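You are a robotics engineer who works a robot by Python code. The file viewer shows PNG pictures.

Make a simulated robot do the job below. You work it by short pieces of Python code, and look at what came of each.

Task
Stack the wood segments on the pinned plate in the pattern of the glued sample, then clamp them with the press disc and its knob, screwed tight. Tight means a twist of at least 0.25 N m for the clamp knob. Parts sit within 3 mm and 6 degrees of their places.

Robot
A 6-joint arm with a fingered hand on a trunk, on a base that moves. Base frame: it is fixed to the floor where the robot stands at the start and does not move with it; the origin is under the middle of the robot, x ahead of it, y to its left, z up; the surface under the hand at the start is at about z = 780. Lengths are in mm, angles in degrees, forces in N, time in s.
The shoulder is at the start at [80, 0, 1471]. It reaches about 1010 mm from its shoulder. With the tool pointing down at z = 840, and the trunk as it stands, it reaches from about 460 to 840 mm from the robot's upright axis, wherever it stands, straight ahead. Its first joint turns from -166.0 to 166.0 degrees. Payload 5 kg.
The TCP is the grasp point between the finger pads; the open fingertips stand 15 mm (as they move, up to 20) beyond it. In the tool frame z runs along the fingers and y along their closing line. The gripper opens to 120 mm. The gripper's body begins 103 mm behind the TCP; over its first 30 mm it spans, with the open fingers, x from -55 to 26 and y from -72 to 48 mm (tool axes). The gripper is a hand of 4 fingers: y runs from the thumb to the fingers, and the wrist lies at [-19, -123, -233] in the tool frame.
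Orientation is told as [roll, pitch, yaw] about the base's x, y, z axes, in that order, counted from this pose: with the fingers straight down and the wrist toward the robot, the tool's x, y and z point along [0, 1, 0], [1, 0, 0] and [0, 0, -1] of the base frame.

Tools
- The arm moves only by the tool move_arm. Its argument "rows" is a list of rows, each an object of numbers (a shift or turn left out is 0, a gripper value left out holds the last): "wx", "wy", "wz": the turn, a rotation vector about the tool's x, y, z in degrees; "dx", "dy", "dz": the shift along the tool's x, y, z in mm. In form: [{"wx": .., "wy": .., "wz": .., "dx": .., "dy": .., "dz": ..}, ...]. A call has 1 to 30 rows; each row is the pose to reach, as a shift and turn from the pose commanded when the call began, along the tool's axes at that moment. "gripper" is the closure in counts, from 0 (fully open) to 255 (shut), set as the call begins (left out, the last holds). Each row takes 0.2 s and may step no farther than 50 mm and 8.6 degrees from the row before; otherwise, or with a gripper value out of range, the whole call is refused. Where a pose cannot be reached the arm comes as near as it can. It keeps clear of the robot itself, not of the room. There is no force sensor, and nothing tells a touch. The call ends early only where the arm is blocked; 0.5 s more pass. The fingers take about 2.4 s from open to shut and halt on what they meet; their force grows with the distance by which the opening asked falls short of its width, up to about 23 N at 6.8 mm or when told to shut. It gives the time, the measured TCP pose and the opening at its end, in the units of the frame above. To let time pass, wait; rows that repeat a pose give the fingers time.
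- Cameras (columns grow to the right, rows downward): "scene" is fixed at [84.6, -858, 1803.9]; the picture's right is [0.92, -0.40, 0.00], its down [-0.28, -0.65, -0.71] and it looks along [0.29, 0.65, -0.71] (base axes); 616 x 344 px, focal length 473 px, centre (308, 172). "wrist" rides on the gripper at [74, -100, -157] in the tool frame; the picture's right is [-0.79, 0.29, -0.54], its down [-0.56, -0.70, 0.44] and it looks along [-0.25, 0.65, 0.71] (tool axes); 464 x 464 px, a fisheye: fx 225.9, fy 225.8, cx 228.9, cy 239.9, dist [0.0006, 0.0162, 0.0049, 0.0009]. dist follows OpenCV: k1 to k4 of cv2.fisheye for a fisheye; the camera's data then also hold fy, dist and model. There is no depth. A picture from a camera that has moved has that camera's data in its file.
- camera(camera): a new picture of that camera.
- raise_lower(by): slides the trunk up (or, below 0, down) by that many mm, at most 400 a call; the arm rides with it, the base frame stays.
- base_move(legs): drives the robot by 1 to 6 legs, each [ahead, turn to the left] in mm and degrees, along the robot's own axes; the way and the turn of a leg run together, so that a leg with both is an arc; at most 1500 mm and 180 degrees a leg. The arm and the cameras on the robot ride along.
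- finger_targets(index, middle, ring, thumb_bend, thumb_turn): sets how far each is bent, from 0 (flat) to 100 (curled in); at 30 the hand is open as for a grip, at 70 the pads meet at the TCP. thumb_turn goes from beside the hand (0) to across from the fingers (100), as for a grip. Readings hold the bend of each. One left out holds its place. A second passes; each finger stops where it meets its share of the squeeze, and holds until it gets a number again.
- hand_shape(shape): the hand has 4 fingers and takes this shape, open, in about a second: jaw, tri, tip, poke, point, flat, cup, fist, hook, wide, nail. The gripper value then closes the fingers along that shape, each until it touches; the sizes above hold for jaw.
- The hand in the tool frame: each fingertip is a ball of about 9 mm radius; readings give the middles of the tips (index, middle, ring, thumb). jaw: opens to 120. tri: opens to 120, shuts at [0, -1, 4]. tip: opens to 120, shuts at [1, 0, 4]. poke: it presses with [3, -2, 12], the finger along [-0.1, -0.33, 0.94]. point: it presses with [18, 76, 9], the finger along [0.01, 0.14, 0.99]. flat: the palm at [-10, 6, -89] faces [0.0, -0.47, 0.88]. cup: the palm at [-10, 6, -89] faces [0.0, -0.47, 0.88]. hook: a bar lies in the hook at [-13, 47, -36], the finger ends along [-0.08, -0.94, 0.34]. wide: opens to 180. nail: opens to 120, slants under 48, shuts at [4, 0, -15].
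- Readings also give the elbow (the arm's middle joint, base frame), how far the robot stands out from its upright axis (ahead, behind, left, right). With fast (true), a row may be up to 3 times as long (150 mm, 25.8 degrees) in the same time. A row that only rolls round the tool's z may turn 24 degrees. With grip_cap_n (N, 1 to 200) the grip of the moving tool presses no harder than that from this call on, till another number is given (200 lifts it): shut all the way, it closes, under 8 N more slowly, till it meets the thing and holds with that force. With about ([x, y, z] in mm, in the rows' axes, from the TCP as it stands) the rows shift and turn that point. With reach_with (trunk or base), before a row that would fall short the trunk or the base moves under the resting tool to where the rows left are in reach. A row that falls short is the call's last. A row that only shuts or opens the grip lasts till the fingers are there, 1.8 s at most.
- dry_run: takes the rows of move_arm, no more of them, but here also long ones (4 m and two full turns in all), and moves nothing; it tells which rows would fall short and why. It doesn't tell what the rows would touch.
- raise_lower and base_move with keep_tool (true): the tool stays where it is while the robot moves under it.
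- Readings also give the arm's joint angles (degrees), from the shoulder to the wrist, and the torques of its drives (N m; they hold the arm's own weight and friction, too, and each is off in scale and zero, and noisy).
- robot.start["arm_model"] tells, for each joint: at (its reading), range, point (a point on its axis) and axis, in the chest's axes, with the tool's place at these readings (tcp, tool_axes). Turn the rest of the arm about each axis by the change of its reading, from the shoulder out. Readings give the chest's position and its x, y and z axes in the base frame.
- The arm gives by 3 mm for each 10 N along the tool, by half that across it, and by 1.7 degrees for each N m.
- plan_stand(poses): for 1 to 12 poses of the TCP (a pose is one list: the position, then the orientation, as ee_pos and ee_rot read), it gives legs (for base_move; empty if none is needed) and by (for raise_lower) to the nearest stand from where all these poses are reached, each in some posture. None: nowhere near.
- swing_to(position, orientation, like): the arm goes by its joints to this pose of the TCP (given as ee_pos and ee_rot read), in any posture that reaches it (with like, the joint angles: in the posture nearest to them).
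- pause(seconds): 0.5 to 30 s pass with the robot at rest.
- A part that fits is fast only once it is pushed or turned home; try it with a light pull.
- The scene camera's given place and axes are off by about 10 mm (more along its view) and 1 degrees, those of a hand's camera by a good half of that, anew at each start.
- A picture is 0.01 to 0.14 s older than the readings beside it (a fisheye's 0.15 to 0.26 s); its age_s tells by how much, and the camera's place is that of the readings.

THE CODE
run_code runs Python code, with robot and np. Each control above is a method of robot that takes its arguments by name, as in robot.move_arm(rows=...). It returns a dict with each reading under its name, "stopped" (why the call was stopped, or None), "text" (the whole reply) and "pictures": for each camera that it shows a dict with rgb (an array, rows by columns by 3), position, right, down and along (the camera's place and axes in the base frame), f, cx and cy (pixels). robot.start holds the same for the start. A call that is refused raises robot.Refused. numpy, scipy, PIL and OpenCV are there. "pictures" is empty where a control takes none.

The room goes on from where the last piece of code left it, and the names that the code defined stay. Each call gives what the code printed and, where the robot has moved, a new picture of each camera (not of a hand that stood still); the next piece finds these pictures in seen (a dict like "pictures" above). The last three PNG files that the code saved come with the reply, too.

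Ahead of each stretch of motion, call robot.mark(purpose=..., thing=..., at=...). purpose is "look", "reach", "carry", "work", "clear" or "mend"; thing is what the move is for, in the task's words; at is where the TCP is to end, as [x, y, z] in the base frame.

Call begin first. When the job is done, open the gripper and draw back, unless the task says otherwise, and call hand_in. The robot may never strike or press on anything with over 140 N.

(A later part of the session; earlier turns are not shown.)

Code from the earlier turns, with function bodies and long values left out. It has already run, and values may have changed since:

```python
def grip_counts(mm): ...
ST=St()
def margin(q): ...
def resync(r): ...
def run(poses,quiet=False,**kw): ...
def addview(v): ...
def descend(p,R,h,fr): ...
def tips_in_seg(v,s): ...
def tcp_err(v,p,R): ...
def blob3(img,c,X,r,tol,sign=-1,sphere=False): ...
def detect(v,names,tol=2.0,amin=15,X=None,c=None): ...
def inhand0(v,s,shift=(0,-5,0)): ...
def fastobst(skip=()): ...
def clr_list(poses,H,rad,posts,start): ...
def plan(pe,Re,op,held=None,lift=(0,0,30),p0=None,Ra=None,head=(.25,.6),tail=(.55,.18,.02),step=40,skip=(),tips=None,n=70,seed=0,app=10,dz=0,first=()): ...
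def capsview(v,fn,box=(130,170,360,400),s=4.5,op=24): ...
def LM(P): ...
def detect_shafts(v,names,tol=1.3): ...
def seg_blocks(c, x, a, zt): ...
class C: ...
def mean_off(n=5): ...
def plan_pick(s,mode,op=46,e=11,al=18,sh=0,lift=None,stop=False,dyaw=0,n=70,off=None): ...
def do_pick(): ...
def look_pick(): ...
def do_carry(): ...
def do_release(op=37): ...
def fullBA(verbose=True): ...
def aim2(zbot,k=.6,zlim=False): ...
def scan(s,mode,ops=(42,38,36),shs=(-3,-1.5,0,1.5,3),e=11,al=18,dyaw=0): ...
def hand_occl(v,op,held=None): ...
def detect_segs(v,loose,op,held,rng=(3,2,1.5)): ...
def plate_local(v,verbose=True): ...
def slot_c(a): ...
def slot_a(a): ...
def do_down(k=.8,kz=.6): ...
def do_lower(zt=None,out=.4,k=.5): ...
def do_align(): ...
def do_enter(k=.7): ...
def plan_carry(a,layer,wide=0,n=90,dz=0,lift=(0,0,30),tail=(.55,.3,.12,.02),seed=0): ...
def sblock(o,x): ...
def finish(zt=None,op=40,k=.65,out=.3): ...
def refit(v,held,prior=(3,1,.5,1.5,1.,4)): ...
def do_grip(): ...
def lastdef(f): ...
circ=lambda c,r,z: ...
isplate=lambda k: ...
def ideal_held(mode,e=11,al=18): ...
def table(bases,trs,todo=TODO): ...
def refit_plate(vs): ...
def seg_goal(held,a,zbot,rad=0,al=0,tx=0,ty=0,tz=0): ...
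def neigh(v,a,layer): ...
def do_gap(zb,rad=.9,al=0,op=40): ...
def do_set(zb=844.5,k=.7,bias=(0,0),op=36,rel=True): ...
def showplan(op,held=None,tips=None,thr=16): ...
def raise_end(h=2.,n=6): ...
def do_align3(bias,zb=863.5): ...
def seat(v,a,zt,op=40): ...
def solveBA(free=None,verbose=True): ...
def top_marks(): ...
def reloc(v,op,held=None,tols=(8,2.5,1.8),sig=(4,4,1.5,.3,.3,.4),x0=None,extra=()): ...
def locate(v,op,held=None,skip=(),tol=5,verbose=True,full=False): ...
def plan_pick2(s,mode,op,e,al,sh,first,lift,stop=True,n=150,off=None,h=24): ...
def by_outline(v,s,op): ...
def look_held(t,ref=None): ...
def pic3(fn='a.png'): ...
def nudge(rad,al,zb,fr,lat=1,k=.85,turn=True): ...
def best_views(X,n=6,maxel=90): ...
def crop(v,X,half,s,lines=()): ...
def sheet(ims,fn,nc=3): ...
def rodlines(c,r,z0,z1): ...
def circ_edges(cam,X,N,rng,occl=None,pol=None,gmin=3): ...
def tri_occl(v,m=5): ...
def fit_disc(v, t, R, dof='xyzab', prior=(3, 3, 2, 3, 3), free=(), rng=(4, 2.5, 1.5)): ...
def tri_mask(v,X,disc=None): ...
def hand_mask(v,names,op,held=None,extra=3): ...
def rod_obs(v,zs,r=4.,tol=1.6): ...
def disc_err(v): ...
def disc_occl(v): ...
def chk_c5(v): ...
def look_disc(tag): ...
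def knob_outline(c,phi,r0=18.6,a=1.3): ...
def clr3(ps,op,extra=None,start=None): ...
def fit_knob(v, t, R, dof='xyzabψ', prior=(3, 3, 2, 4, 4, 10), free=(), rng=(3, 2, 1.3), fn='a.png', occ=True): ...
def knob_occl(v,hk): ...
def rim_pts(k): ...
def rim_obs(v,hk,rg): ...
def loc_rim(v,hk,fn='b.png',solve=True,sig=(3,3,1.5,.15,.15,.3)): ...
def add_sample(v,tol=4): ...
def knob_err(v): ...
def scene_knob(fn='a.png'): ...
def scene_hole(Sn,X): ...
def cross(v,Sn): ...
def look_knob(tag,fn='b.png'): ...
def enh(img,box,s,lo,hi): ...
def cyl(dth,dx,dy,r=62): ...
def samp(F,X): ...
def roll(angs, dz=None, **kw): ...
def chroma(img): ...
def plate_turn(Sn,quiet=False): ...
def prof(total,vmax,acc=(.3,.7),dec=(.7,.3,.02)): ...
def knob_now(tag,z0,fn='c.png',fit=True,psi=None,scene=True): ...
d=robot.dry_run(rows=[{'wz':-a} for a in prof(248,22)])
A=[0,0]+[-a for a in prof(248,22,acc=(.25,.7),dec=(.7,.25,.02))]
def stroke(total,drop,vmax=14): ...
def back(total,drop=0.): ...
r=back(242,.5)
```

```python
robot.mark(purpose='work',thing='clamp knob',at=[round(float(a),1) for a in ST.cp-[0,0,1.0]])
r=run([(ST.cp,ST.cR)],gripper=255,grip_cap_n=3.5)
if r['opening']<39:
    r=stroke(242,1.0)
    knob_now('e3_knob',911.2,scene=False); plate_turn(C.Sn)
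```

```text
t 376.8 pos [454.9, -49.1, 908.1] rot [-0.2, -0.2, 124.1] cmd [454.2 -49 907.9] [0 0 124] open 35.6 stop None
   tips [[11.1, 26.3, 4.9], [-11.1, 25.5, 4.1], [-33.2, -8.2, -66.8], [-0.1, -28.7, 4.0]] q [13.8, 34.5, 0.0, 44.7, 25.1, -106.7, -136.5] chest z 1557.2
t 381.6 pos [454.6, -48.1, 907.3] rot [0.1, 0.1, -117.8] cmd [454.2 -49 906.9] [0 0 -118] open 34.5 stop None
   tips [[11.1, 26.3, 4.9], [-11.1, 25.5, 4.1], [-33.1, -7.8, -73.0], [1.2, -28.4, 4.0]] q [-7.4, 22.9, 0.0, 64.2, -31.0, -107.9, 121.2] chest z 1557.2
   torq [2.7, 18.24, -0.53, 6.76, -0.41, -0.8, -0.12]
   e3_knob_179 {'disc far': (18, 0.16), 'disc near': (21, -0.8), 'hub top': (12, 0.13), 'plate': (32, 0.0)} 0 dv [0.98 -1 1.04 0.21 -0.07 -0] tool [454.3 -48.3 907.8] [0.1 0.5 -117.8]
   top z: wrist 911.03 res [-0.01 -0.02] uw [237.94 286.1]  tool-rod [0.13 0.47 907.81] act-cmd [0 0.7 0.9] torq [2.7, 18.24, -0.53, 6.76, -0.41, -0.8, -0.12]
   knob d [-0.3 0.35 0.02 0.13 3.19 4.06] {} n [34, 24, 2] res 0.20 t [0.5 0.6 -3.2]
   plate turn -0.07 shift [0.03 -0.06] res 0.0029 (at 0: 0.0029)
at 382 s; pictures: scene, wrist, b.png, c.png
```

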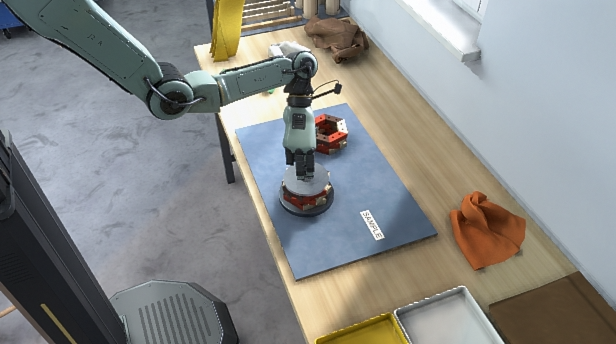

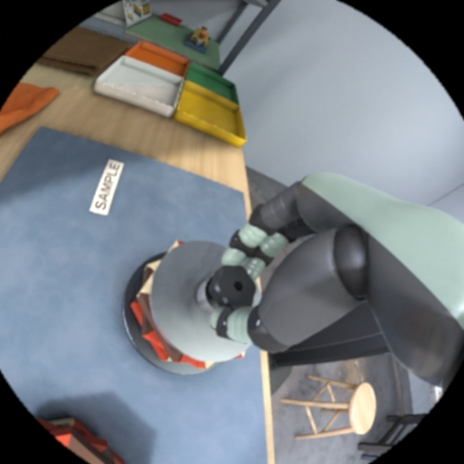

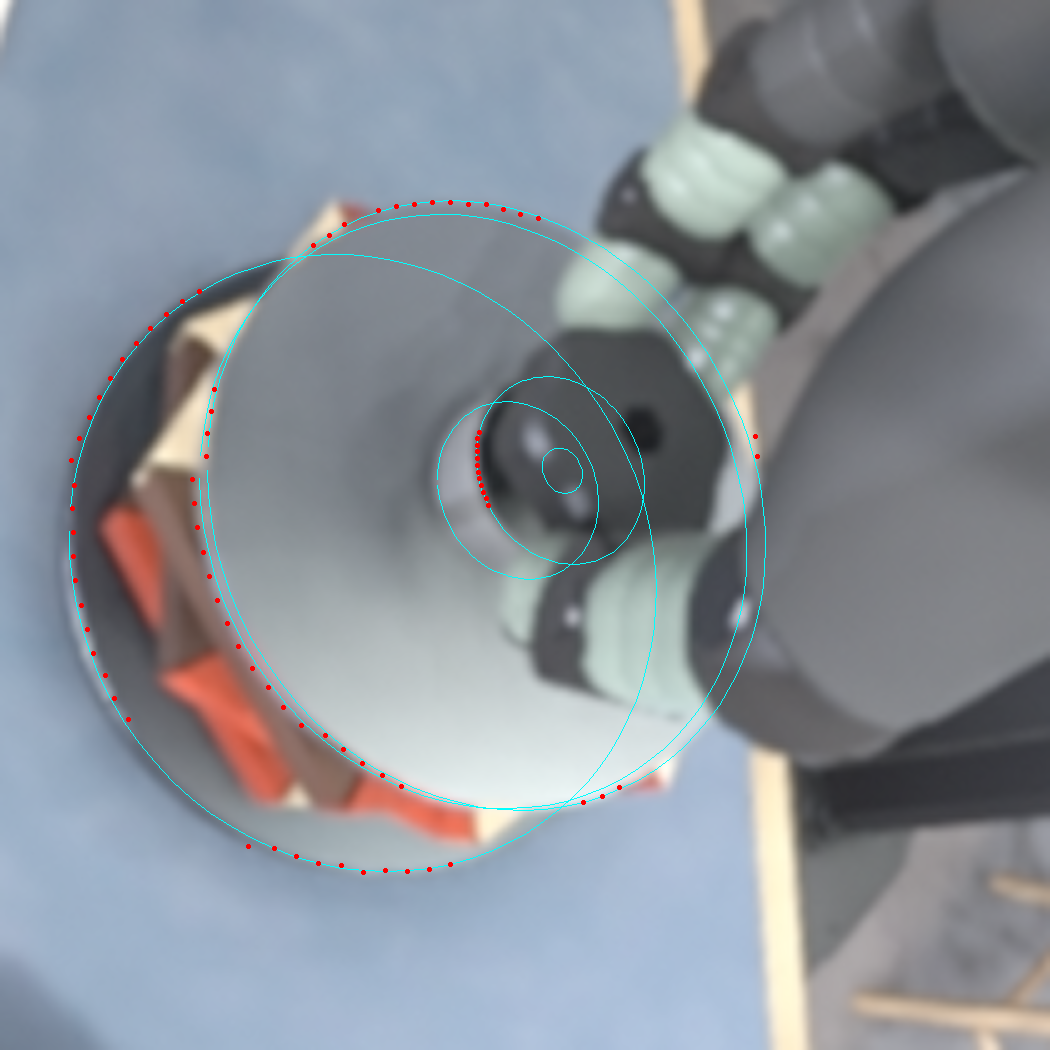

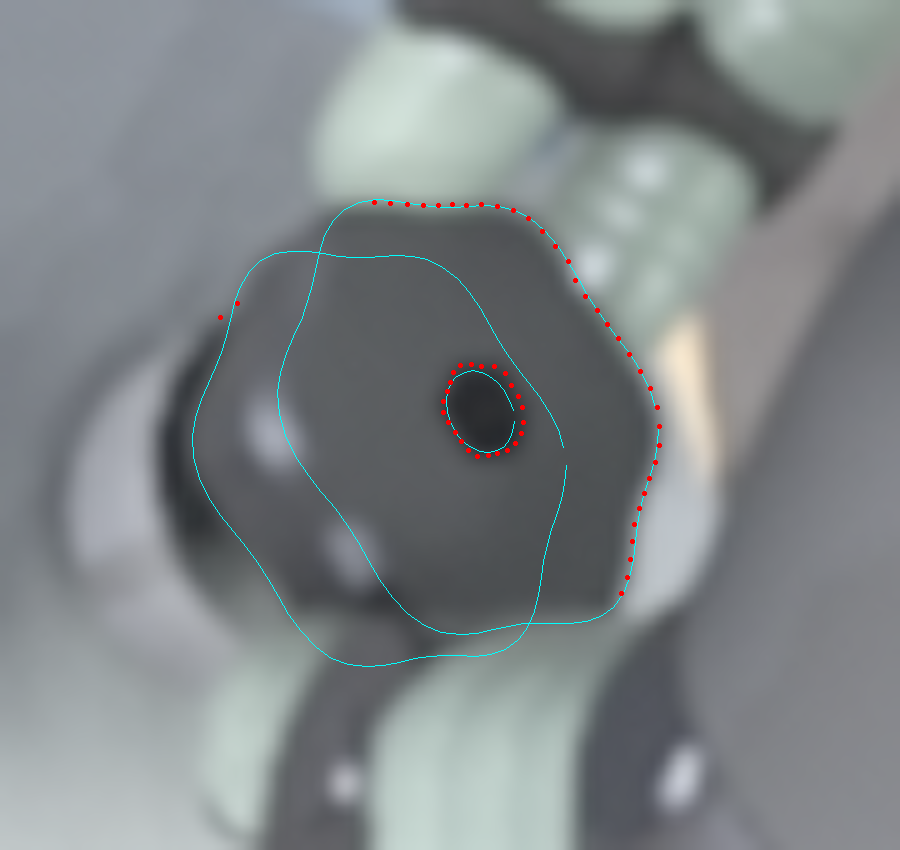

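```python
r=back(243,0)
knob_now('s4_knob',911.2); plate_turn(C.Sn)
robot.mark(purpose='work',thing='clamp knob',at=[round(float(a),1) for a in ST.cp-[0,0,1.0]])
r=run([(ST.cp,ST.cR)],gripper=255,grip_cap_n=3.5)
if r['opening']<39:
    r=stroke(243,1.0,vmax=13)
    knob_now('e4_knob',910.2,scene=False); plate_turn(C.Sn)
```

```text
t 387.1 pos [454.4, -48.3, 906.9] rot [-0.2, -0.3, 125.1] cmd [454.2 -49 906.9] [0 0 125] open 49.1 stop None
   tips [[11.9, 33.8, 5.1], [-10.9, 34.5, 4.7], [-32.8, -9.2, -66.2], [-0.7, -35.1, 4.1]] q [13.7, 34.8, 0.0, 44.0, 24.9, -106.8, -137.5] chest z 1557.2
   torq [2.51, 22.05, 0.25, 6.34, 1.19, -1.1, -0.07]
   s4_knob_180 {'disc far': (15, -0.17), 'disc near': (21, 0.93), 'hub top': (18, -0.01), 'hub base': (16, -0.01), 'plate': (35, -0.06)} 0 dv [0.36 0.14 -0.25 0.32 -0.21 0.01] tool [454 -47.6 907.3] [-0.6 -0.4 125]
   top z: wrist 911.65 res [0.35 0.73] uw [238.28 287.71]  tool-rod [-0.19 1.15 907.3] act-cmd [-0.3 1.4 0.4] torq [2.51, 22.05, 0.25, 6.34, 1.19, -1.1, -0.07]
   scene 912.20 res [-0.11 0]
   knob d [0.4 -0.43 -0.62 -1.16 5.22 0.25] {} n [35, 24, 10] res 0.16 t [-0.1 -1.2 -3.8]
   plate turn -0.09 shift [0.08 -0.07] res 0.0020 (at 0: 0.0020)
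t 388.6 pos [454.2, -48.2, 907.0] rot [-0.1, -0.2, 124.8] cmd [454.2 -49 906.9] [0 0 125] open 32.8 stop None
   tips [[11.1, 23.8, 5.5], [-11.5, 23.3, 4.7], [-33.5, -8.4, -70.0], [0.6, -30.1, 3.8]] q [13.7, 34.7, 0.0, 44.1, 24.8, -106.8, -137.3] chest z 1557.2
t 393.8 pos [455.3, -48.8, 906.2] rot [0.0, 0.0, -118.1] cmd [454.2 -49 905.9] [0 0 -118] open 32.7 stop None
   tips [[12.6, 24.1, 4.5], [-11.6, 24.6, 4.9], [-33.2, -6.6, -71.8], [-0.2, -29.6, 4.0]] q [-7.4, 23.2, 0.0, 63.5, -31.0, -107.6, 121.6] chest z 1556.4
   torq [1.03, 18.52, 0.09, 6.4, 0.22, -0.36, -0.09]
   e4_knob_181 {'disc far': (16, 0.26), 'disc near': (19, -0.72), 'hub top': (7, 0.38), 'plate': (34, 0.03)} 0 dv [2.3 0.53 0.55 0.17 -0.03 0] tool [455.1 -49.1 906.7] [0.1 0.3 -118.1]
   top z: wrist 910.34 res [0.57 1.19] uw [239.75 288.11]  tool-rod [0.95 -0.34 906.67] act-cmd [0.8 -0.1 0.8] torq [1.03, 18.52, 0.09, 6.4, 0.22, -0.36, -0.09]
   knob d [0.06 0.04 -0.14 0.12 3.39 6.3] {} n [35, 24, 3] res 0.19 t [-1 0.2 -3.5]
   plate turn -0.20 shift [0.15 -0.15] res 0.0038 (at 0: 0.0038)
at 394 s; pictures: scene, wrist, b.png, c.png
```

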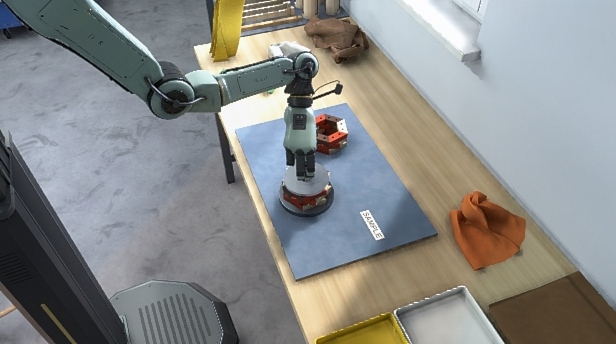

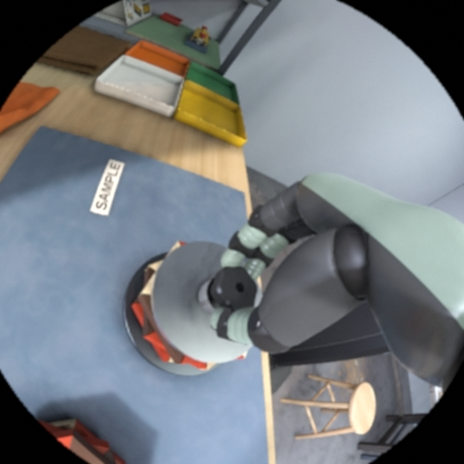

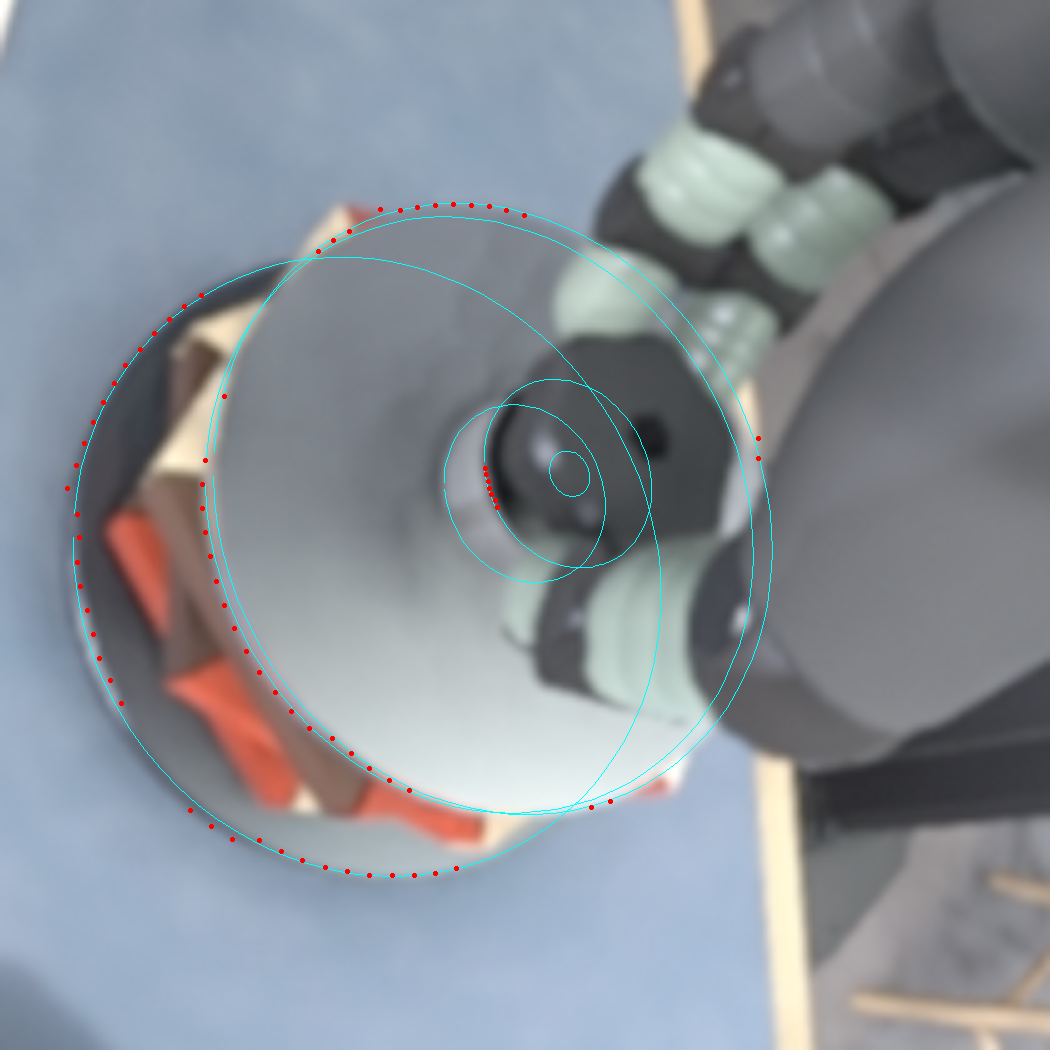

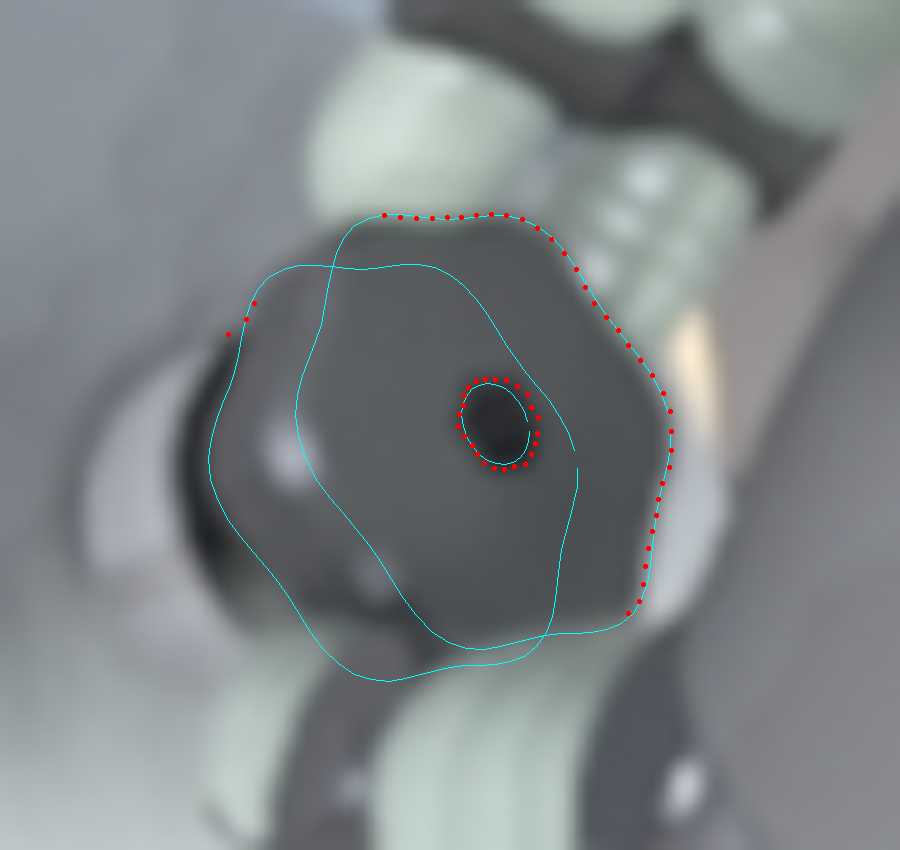

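```python
r=back(245,0)
knob_now('s5_knob',910.8); plate_turn(C.Sn)
```

```text
t 399.3 pos [454.7, -47.8, 906.8] rot [-0.5, 0.0, 127.2] cmd [454.2 -49 905.9] [0 0 127] open 48.9 stop None
   tips [[12.4, 34.3, 4.6], [-11.0, 34.5, 5.2], [-33.0, -8.0, -66.3], [0.4, -35.8, 4.5]] q [13.3, 35.5, 0.0, 42.7, 23.9, -106.6, -139.5] chest z 1556.4
   torq [2.58, 21.32, -0.06, 6.13, 1.2, -1.18, -0.05]
   s5_knob_182 {'disc far': (14, -0.14), 'disc near': (21, 0.78), 'hub top': (16, -0.1), 'hub base': (17, 0.1), 'plate': (34, -0.05)} 0 dv [-1.57 -0.97 0.09 0.29 -0.24 0.01] tool [454 -48.3 907.1] [-0.8 -0.2 127.2]
   top z: wrist 910.92 res [0.34 0.73] uw [238.36 287.49]  tool-rod [-0.1 0.48 907.14] act-cmd [-0.2 0.7 1.2] torq [2.58, 21.32, -0.06, 6.13, 1.2, -1.18, -0.05]
   scene 911.70 res [-0.11 0]
   knob d [0.7 -0.4 -0.84 -0.62 5.36 0.26] {} n [36, 24, 9] res 0.16 t [-0.7 -0.5 -3]
   plate turn -0.17 shift [0.22 -0.17] res 0.0034 (at 0: 0.0035)
at 399 s; pictures: scene, wrist, b.png, c.png
```

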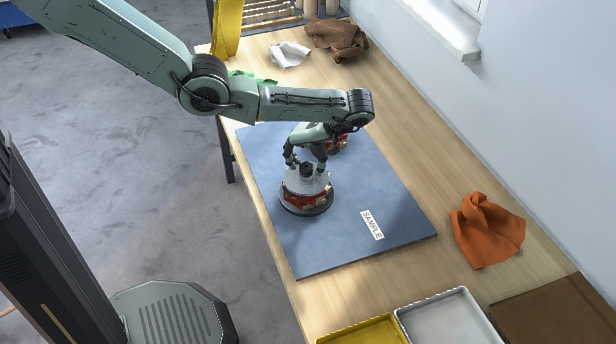

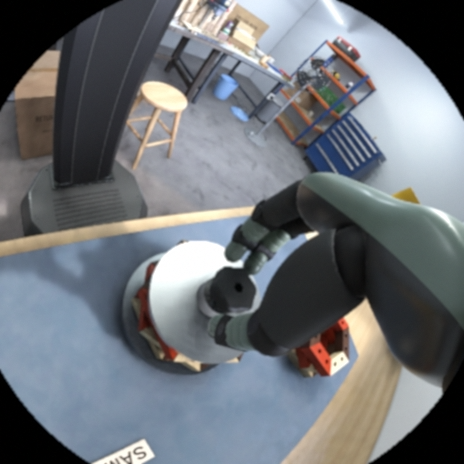

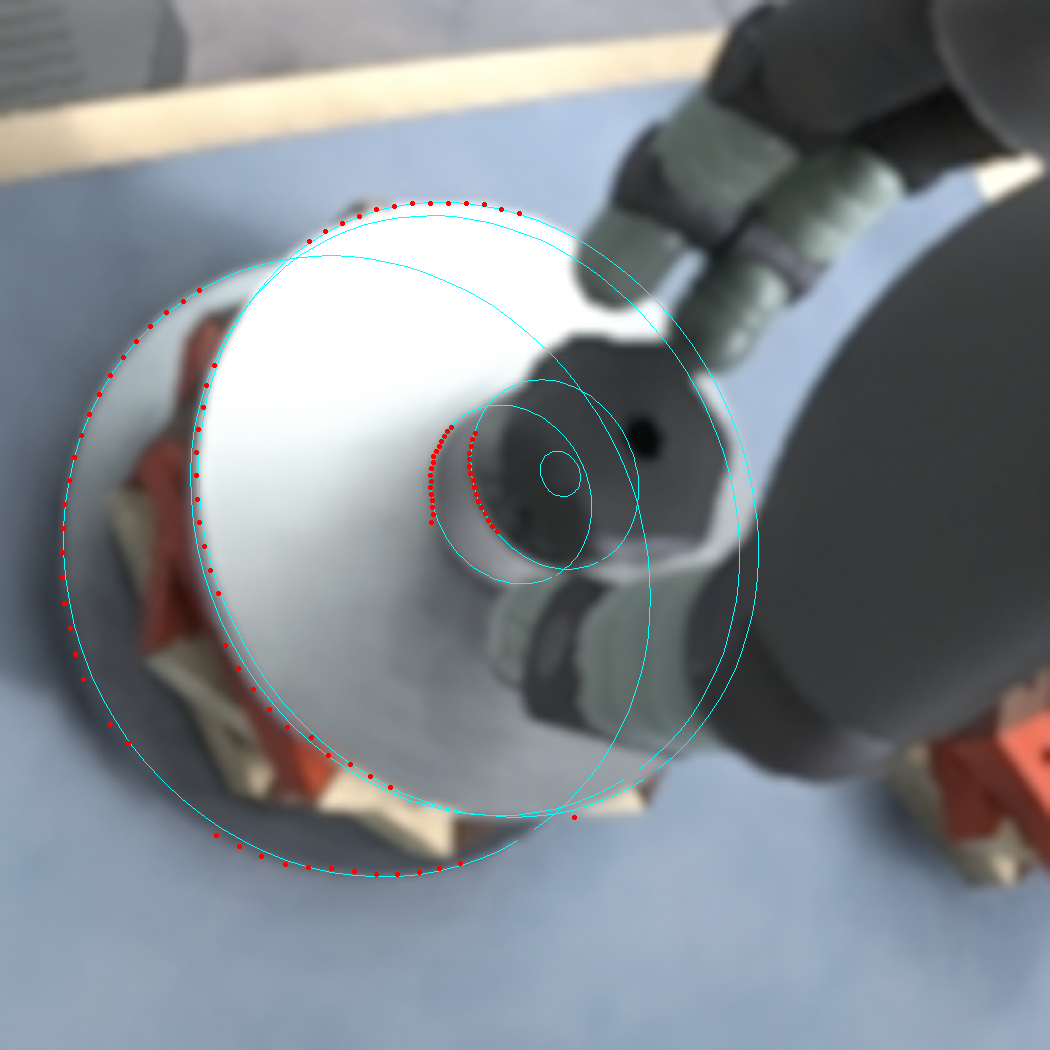

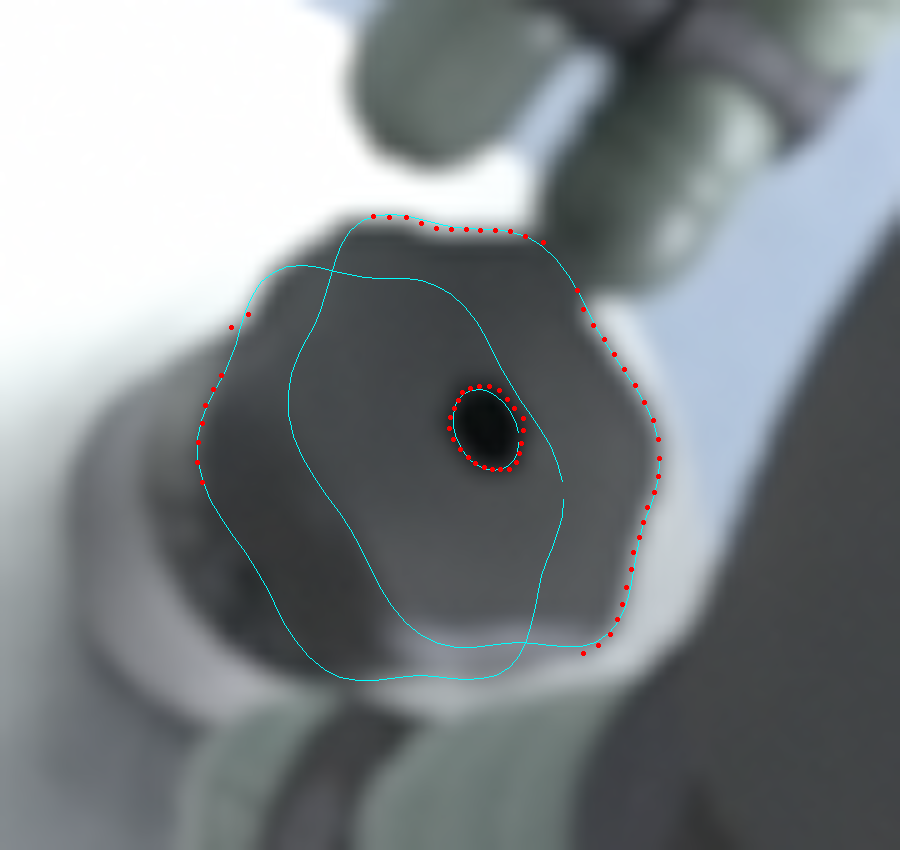

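```python
robot.mark(purpose='work',thing='clamp knob',at=[round(float(a),1) for a in ST.cp-[0,0,.6]])
r=run([(ST.cp,ST.cR)],gripper=255,grip_cap_n=3.5)
if r['opening']<39:
    r=stroke(90,.6,vmax=13)
    knob_now('m5_knob',910.5,scene=False); plate_turn(C.Sn)
```

```text
t 400.6 pos [454.4, -47.6, 906.5] rot [-0.3, 0.0, 127.0] cmd [454.2 -49 905.9] [0 0 127] open 31.8 stop None
   tips [[10.7, 25.9, 4.3], [-11.0, 25.5, 5.2], [-33.0, -8.9, -69.8], [0.2, -27.3, 4.0]] q [13.3, 35.4, 0.0, 42.8, 23.9, -106.6, -139.3] chest z 1556.4
t 403.0 pos [454.5, -48.3, 906.4] rot [0.3, -0.2, 37.3] cmd [454.2 -49 905.3] [0 0 37] open 31.1 stop None
   tips [[12.5, 23.2, 5.2], [-11.0, 25.5, 5.2], [-32.8, -6.8, -73.4], [-1.1, -28.6, 4.8]] q [19.3, 6.5, 0.0, 87.1, 31.9, -73.7, -60.0] chest z 1556.4
   torq [2.91, 11.46, -0.12, 7.71, 1.6, 0.41, -0.06]
   m5_knob_183 {'disc far': (19, 0.09), 'disc near': (13, 0.2), 'hub top': (14, 0.12), 'hub base': (9, -1.0), 'plate': (35, -0.04)} 0 dv [1.39 0.89 -0.28 0.08 -0.05 0] tool [455.6 -48.9 905.5] [0.4 -0.3 37.3]
   top z: wrist 910.66 res [-0.18 -0.36] uw [237.79 286.04]  tool-rod [1.41 -0.13 905.52] act-cmd [1.3 0.1 0.2] torq [2.91, 11.46, -0.12, 7.71, 1.6, 0.41, -0.06]
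   knob d [0.14 -0.11 -0.04 1.3 5.37 -1.39] {} n [30, 24, 12] res 0.29 t [0.8 -1 -5.1]
   plate turn -0.17 shift [0.26 -0.15] res 0.0035 (at 0: 0.0036)
at 403 s; pictures: scene, wrist, b.png, c.png
```

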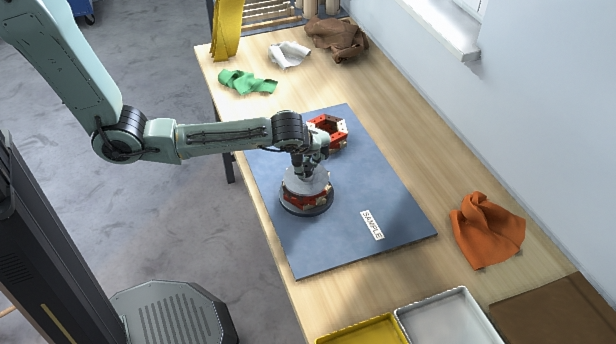

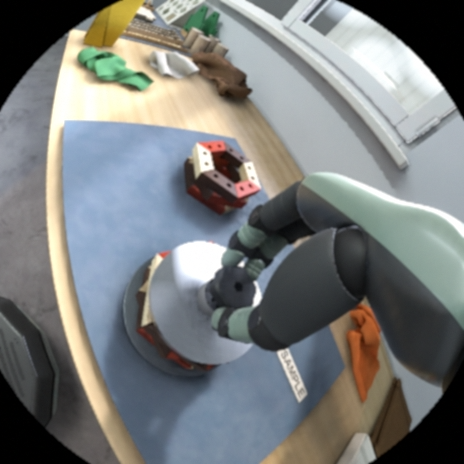

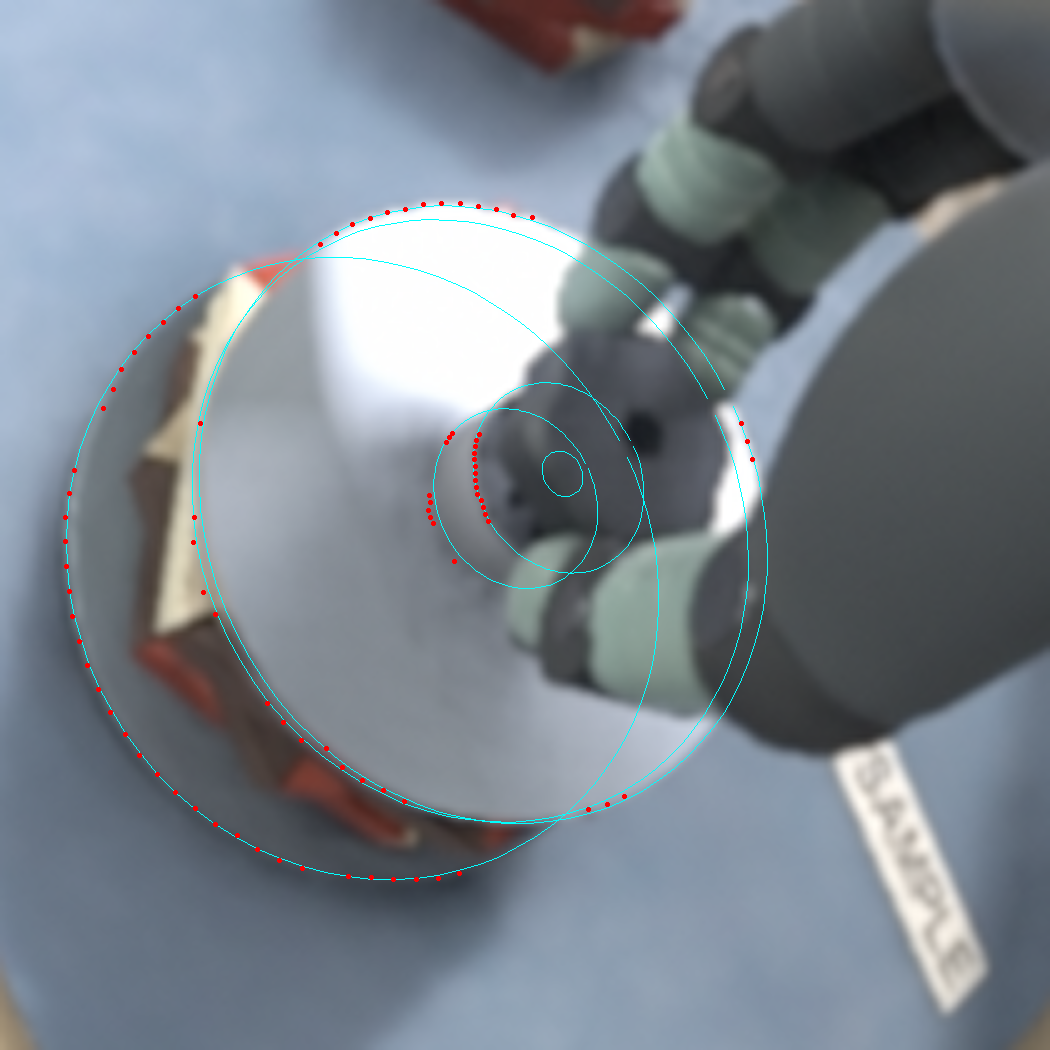

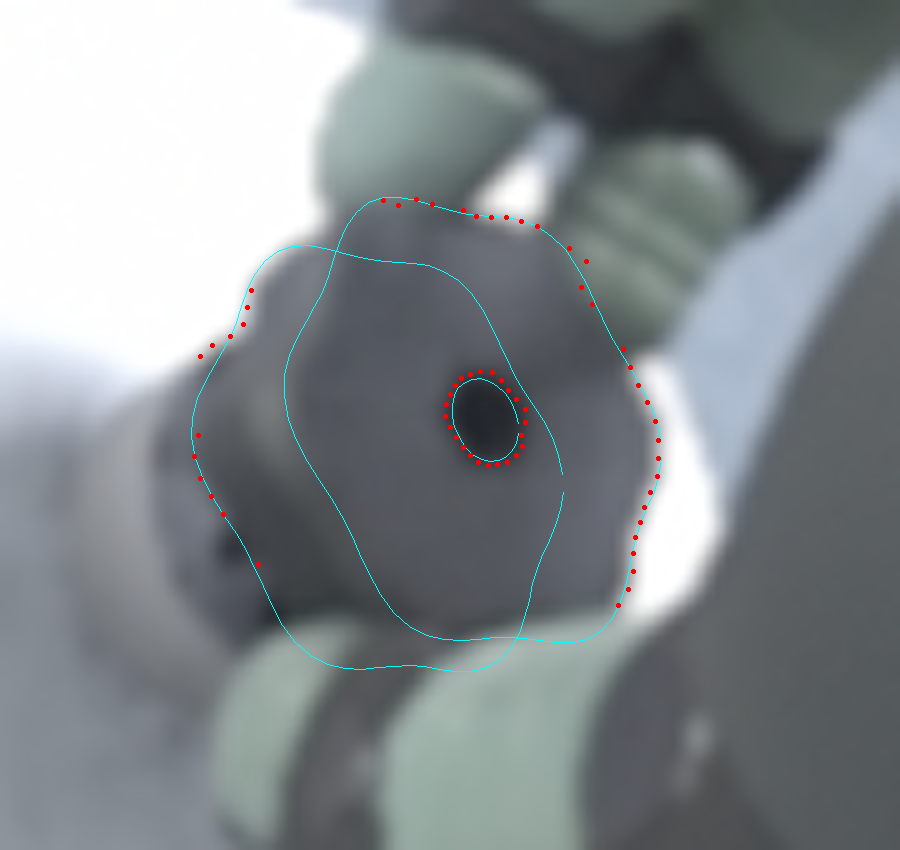

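```python
robot.mark(purpose='work',thing='clamp knob',at=[round(float(a),1) for a in ST.cp])
r=roll(prof(155,13))
knob_now('e5_knob',909.7,scene=False); plate_turn(C.Sn)
```

```text
t 406.2 pos [454.0, -47.9, 905.5] rot [0.0, 0.1, -117.8] cmd [454.2 -49 905.3] [0 0 -118] open 31.6 stop None
   tips [[12.5, 23.2, 5.2], [-10.9, 24.0, 5.1], [-32.6, -6.2, -72.5], [0.3, -29.8, 4.4]] q [-7.4, 22.9, 0.0, 63.9, -30.9, -107.6, 121.2] chest z 1556.4
   torq [3.16, 18.73, 0.24, 7.69, -0.53, -0.12, -0.07]
   e5_knob_184 {'disc far': (17, 0.11), 'disc near': (21, -0.82), 'hub top': (8, 0.32), 'plate': (32, -0.02)} 0 dv [1.92 -0.02 1.16 0.1 -0.05 0] tool [454.5 -48.7 906.9] [-0 0.3 -117.8]
   top z: wrist 909.32 res [0.03 0.06] uw [237.75 286.9]  tool-rod [0.37 0.07 906.87] act-cmd [0.3 0.3 1.6] torq [3.16, 18.73, 0.24, 7.69, -0.53, -0.12, -0.07]
   knob d [-1.95 -0.48 2.02 0.44 2.97 2.9] {} n [34, 24, 7] res 0.17 t [1.2 -1.1 -4.5]
   plate turn -0.26 shift [0.14 -0.23] res 0.0041 (at 0: 0.0043)
at 406 s; pictures: scene, wrist, b.png, c.png
```

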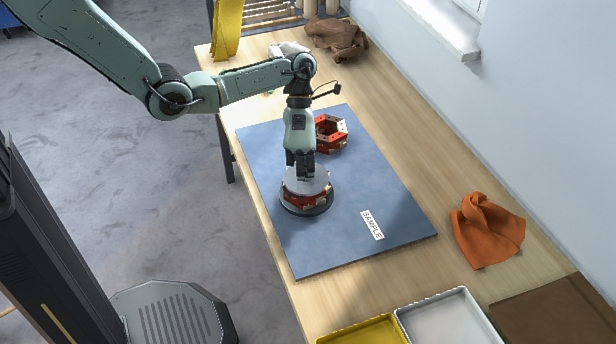

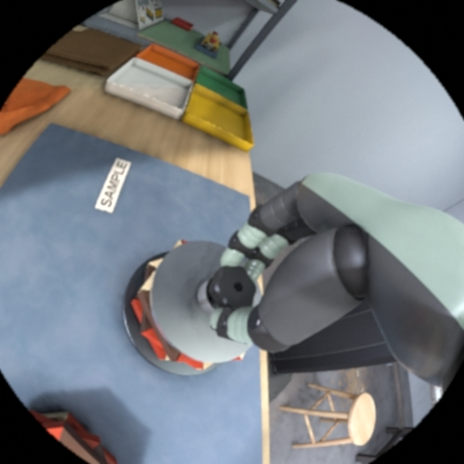

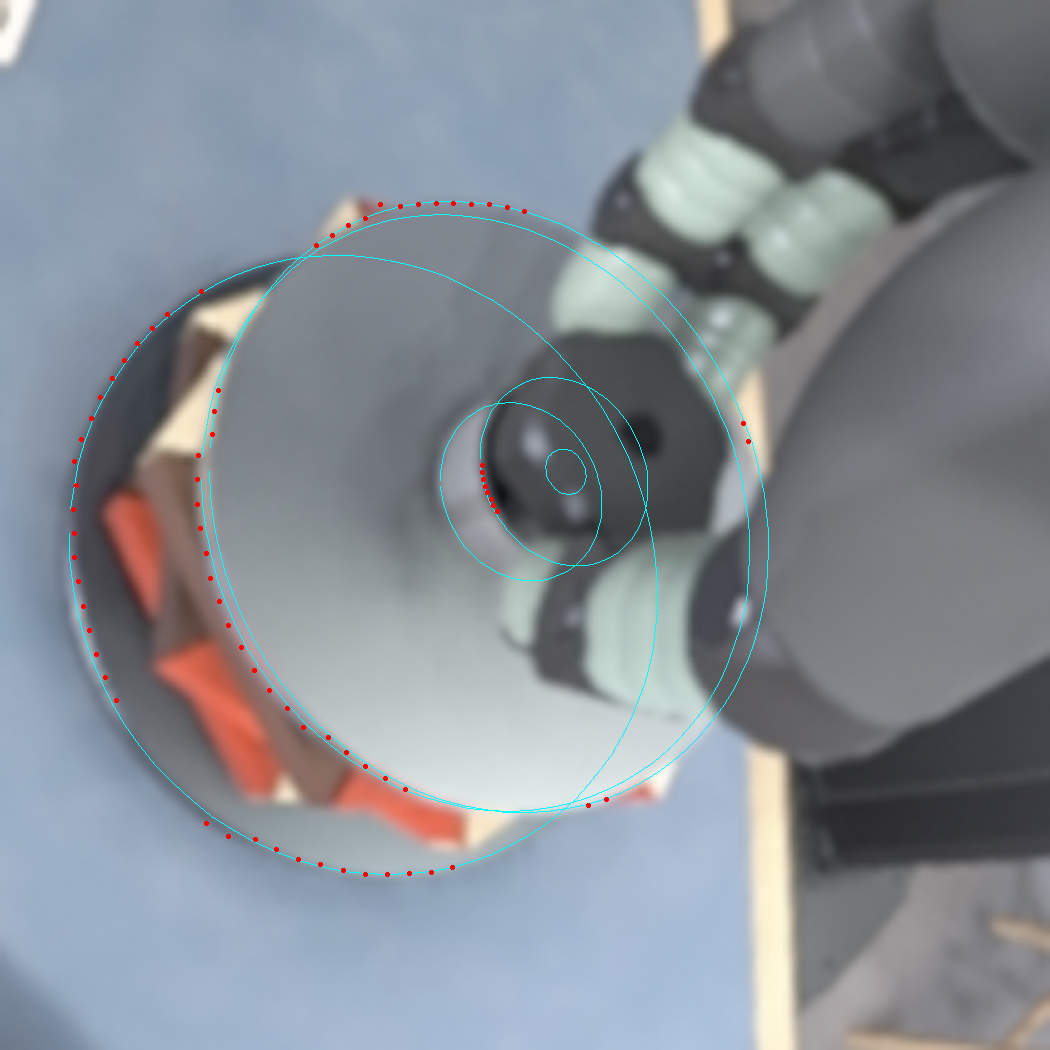

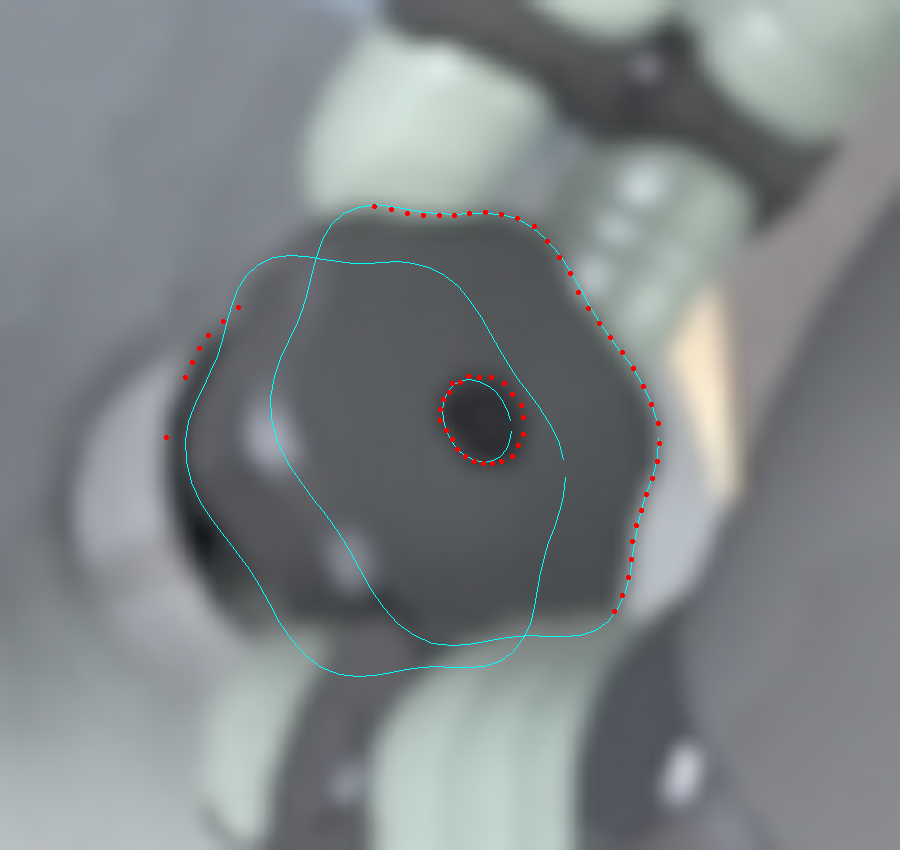

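```python
r=back(243,0.3)
knob_now('s6_knob',910); plate_turn(C.Sn)
robot.mark(purpose='work',thing='clamp knob',at=[round(float(a),1) for a in ST.cp-[0,0,.6]])
r=run([(ST.cp,ST.cR)],gripper=255,grip_cap_n=3.5)
if r['opening']<39:
    r=stroke(90,.6,vmax=13)
    knob_now('m6_knob',909.7,scene=False); plate_turn(C.Sn)
```

```text
t 411.8 pos [456.3, -48.2, 906.4] rot [0.0, -0.1, 125.3] cmd [454.2 -49 905] [0 0 125] open 49.8 stop None
   tips [[11.3, 33.8, 5.1], [-10.6, 33.2, 5.2], [-33.0, -8.1, -66.5], [-0.2, -35.1, 3.3]] q [13.5, 35.2, 0.0, 43.1, 24.5, -106.3, -137.7] chest z 1556.1
   torq [2.82, 22.74, -0.16, 6.19, 1.21, -1.06, -0.03]
   s6_knob_185 {'disc far': (16, -0.14), 'disc near': (17, 0.86), 'hub top': (15, 0.03), 'hub base': (18, 0.06), 'plate': (34, -0.02)} 0 dv [0.37 -2.07 -1.17 0.2 -0.21 0.01] tool [454.7 -47.7 905] [-0.3 -0.1 125.4]
   top z: wrist 910.56 res [0.51 1.05] uw [238.87 286.79]  tool-rod [0.58 1.1 904.97] act-cmd [0.5 1.3 -0] torq [2.82, 22.74, -0.16, 6.19, 1.21, -1.06, -0.03]
   scene 910.78 res [-0.11 0]
   knob d [0.77 -0.06 -1.24 -1.31 6.01 0.13] {} n [34, 24, 11] res 0.25 t [0.4 -0.2 -4.4]
   plate turn -0.17 shift [0.2 -0.16] res 0.0032 (at 0: 0.0033)
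t 413.2 pos [456.5, -48.4, 906.4] rot [0.1, 0.0, 125.2] cmd [454.2 -49 905] [0 0 125] open 32.8 stop None
   tips [[12.2, 26.0, 5.4], [-11.5, 25.2, 4.8], [-33.2, -8.3, -70.3], [-0.5, -29.7, 4.1]] q [13.5, 35.2, 0.0, 43.1, 24.5, -106.2, -137.5] chest z 1556.1
t 415.9 pos [455.9, -48.4, 906.7] rot [0.1, -0.1, 35.1] cmd [454.2 -49 904.4] [0 0 35] open 33.6 stop None
   tips [[12.4, 26.0, 4.8], [-11.3, 25.7, 4.8], [-33.1, -7.0, -73.0], [1.7, -28.2, 2.2]] q [18.9, 5.6, 0.0, 88.1, 30.9, -72.4, -57.7] chest z 1556.1
   torq [2.9, 11.99, 0.55, 8.94, 1.58, 0.51, -0.12]
   m6_knob_186 {'disc far': (20, 0.03), 'disc near': (15, 0.23), 'hub top': (7, 0.05), 'hub base': (2, 0.08), 'plate': (33, -0.18)} 0 dv [0.91 0.92 -1.74 0.1 -0.19 -0] tool [454.7 -48.5 904.4] [0.1 -0.3 35.1]
   top z: wrist 909.65 res [-0.17 -0.35] uw [238.89 286.13]  tool-rod [0.58 0.31 904.35] act-cmd [0.5 0.5 -0] torq [2.9, 11.99, 0.55, 8.94, 1.58, 0.51, -0.12]
   knob d [1.31 0.24 -1.86 1.11 4.69 3.87] {} n [30, 24, 11] res 0.28 t [-1 0.2 -3.4]
   plate turn -0.19 shift [0.17 -0.04] res 0.0036 (at 0: 0.0036)
at 416 s; pictures: scene, wrist, b.png, c.png
```

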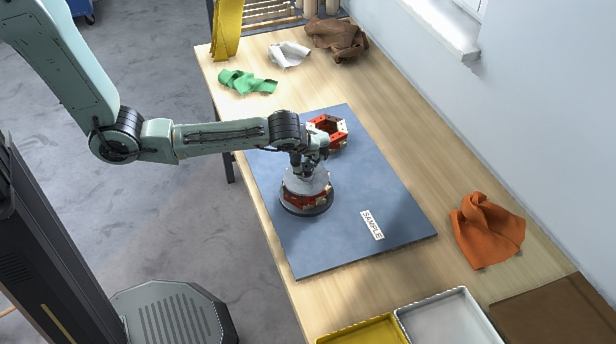

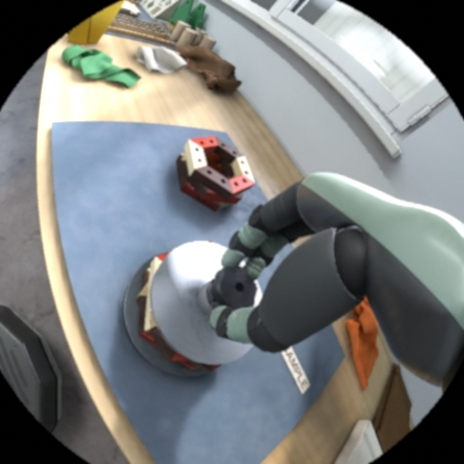

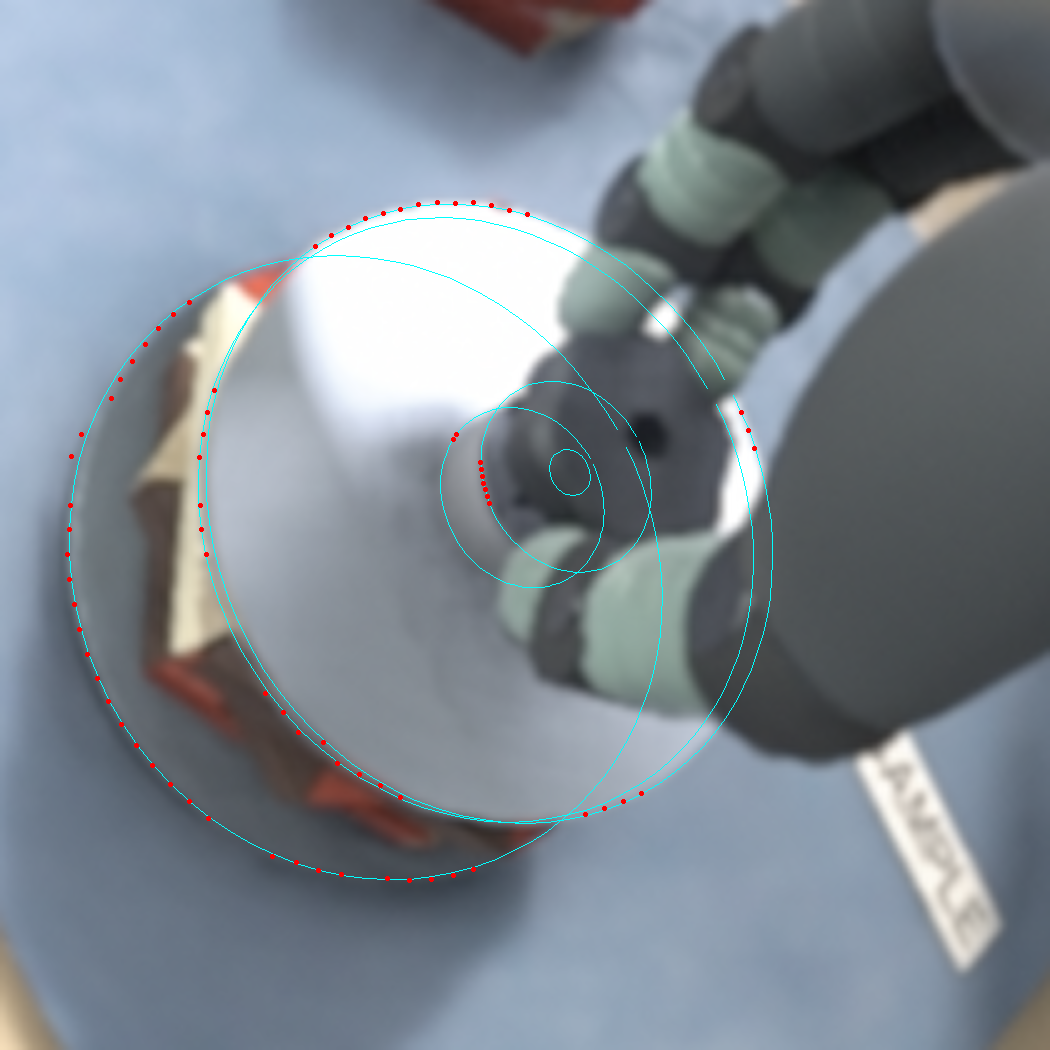

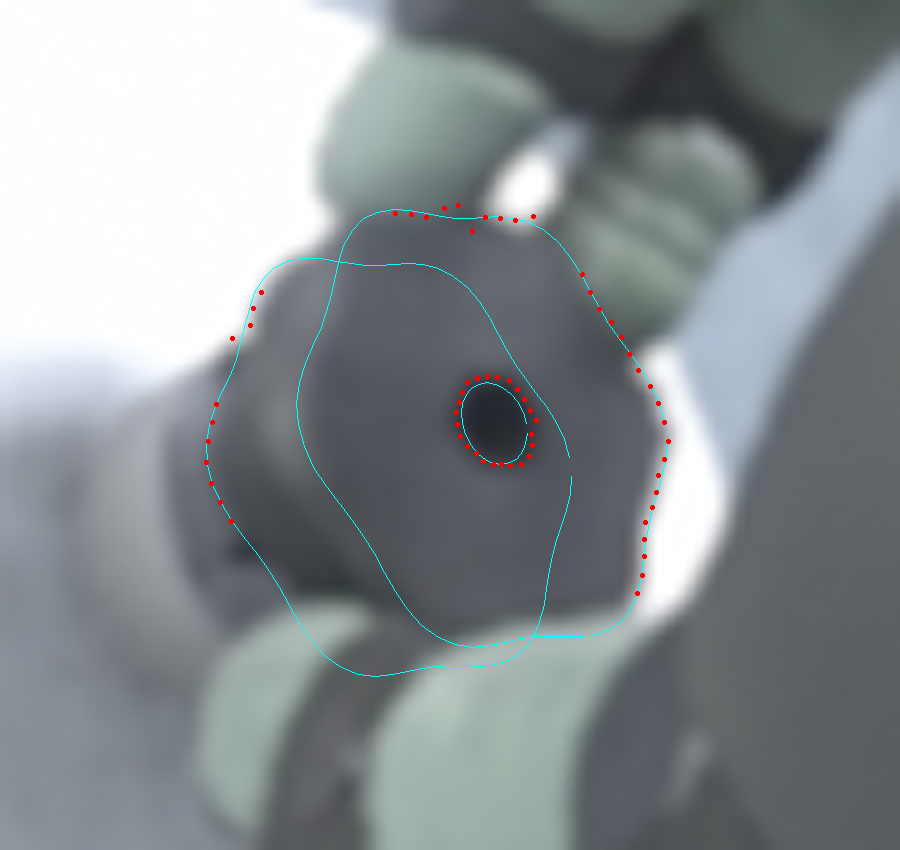

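```python
robot.mark(purpose='work',thing='clamp knob',at=[round(float(a),1) for a in ST.cp])
r=roll(prof(153,13,dec=(.7,.3,.06,.01)))
knob_now('e6_knob',908.8,scene=False); plate_turn(C.Sn)
```

```text
t 419.4 pos [454.8, -48.2, 905.1] rot [-0.1, 0.1, -117.7] cmd [454.2 -49 904.4] [0 0 -118] open 35.5 stop None
   tips [[11.1, 23.7, 5.0], [-11.1, 26.2, 3.9], [-33.1, -7.0, -73.0], [0.7, -28.6, 2.7]] q [-7.3, 23.2, 0.0, 63.3, -30.9, -107.4, 121.2] chest z 1556.0
   torq [1.85, 19.2, 0.19, 7.12, -0.53, -0.95, -0.03]
   e6_knob_187 {'disc far': (19, -0.02), 'disc near': (16, -0.32), 'plate': (31, 0.04)} 0 dv [0.64 0.04 1.46 0.06 -0.23 -0] tool [455.1 -49.4 905.7] [0 0.2 -117.7]
   top z: wrist 909.39 res [0.41 0.86] uw [239.65 288.09]  tool-rod [0.98 -0.6 905.75] act-cmd [0.9 -0.4 1.3] torq [1.85, 19.2, 0.19, 7.12, -0.53, -0.95, -0.03]
   knob d [-1.25 -0.32 1.33 -0.32 3.19 8.78] {} n [32, 24, 7] res 0.18 t [-0.2 -1 -5]
   plate turn -0.36 shift [0.17 -0.17] res 0.0043 (at 0: 0.0045)
at 419 s; pictures: scene, wrist, b.png, c.png
```

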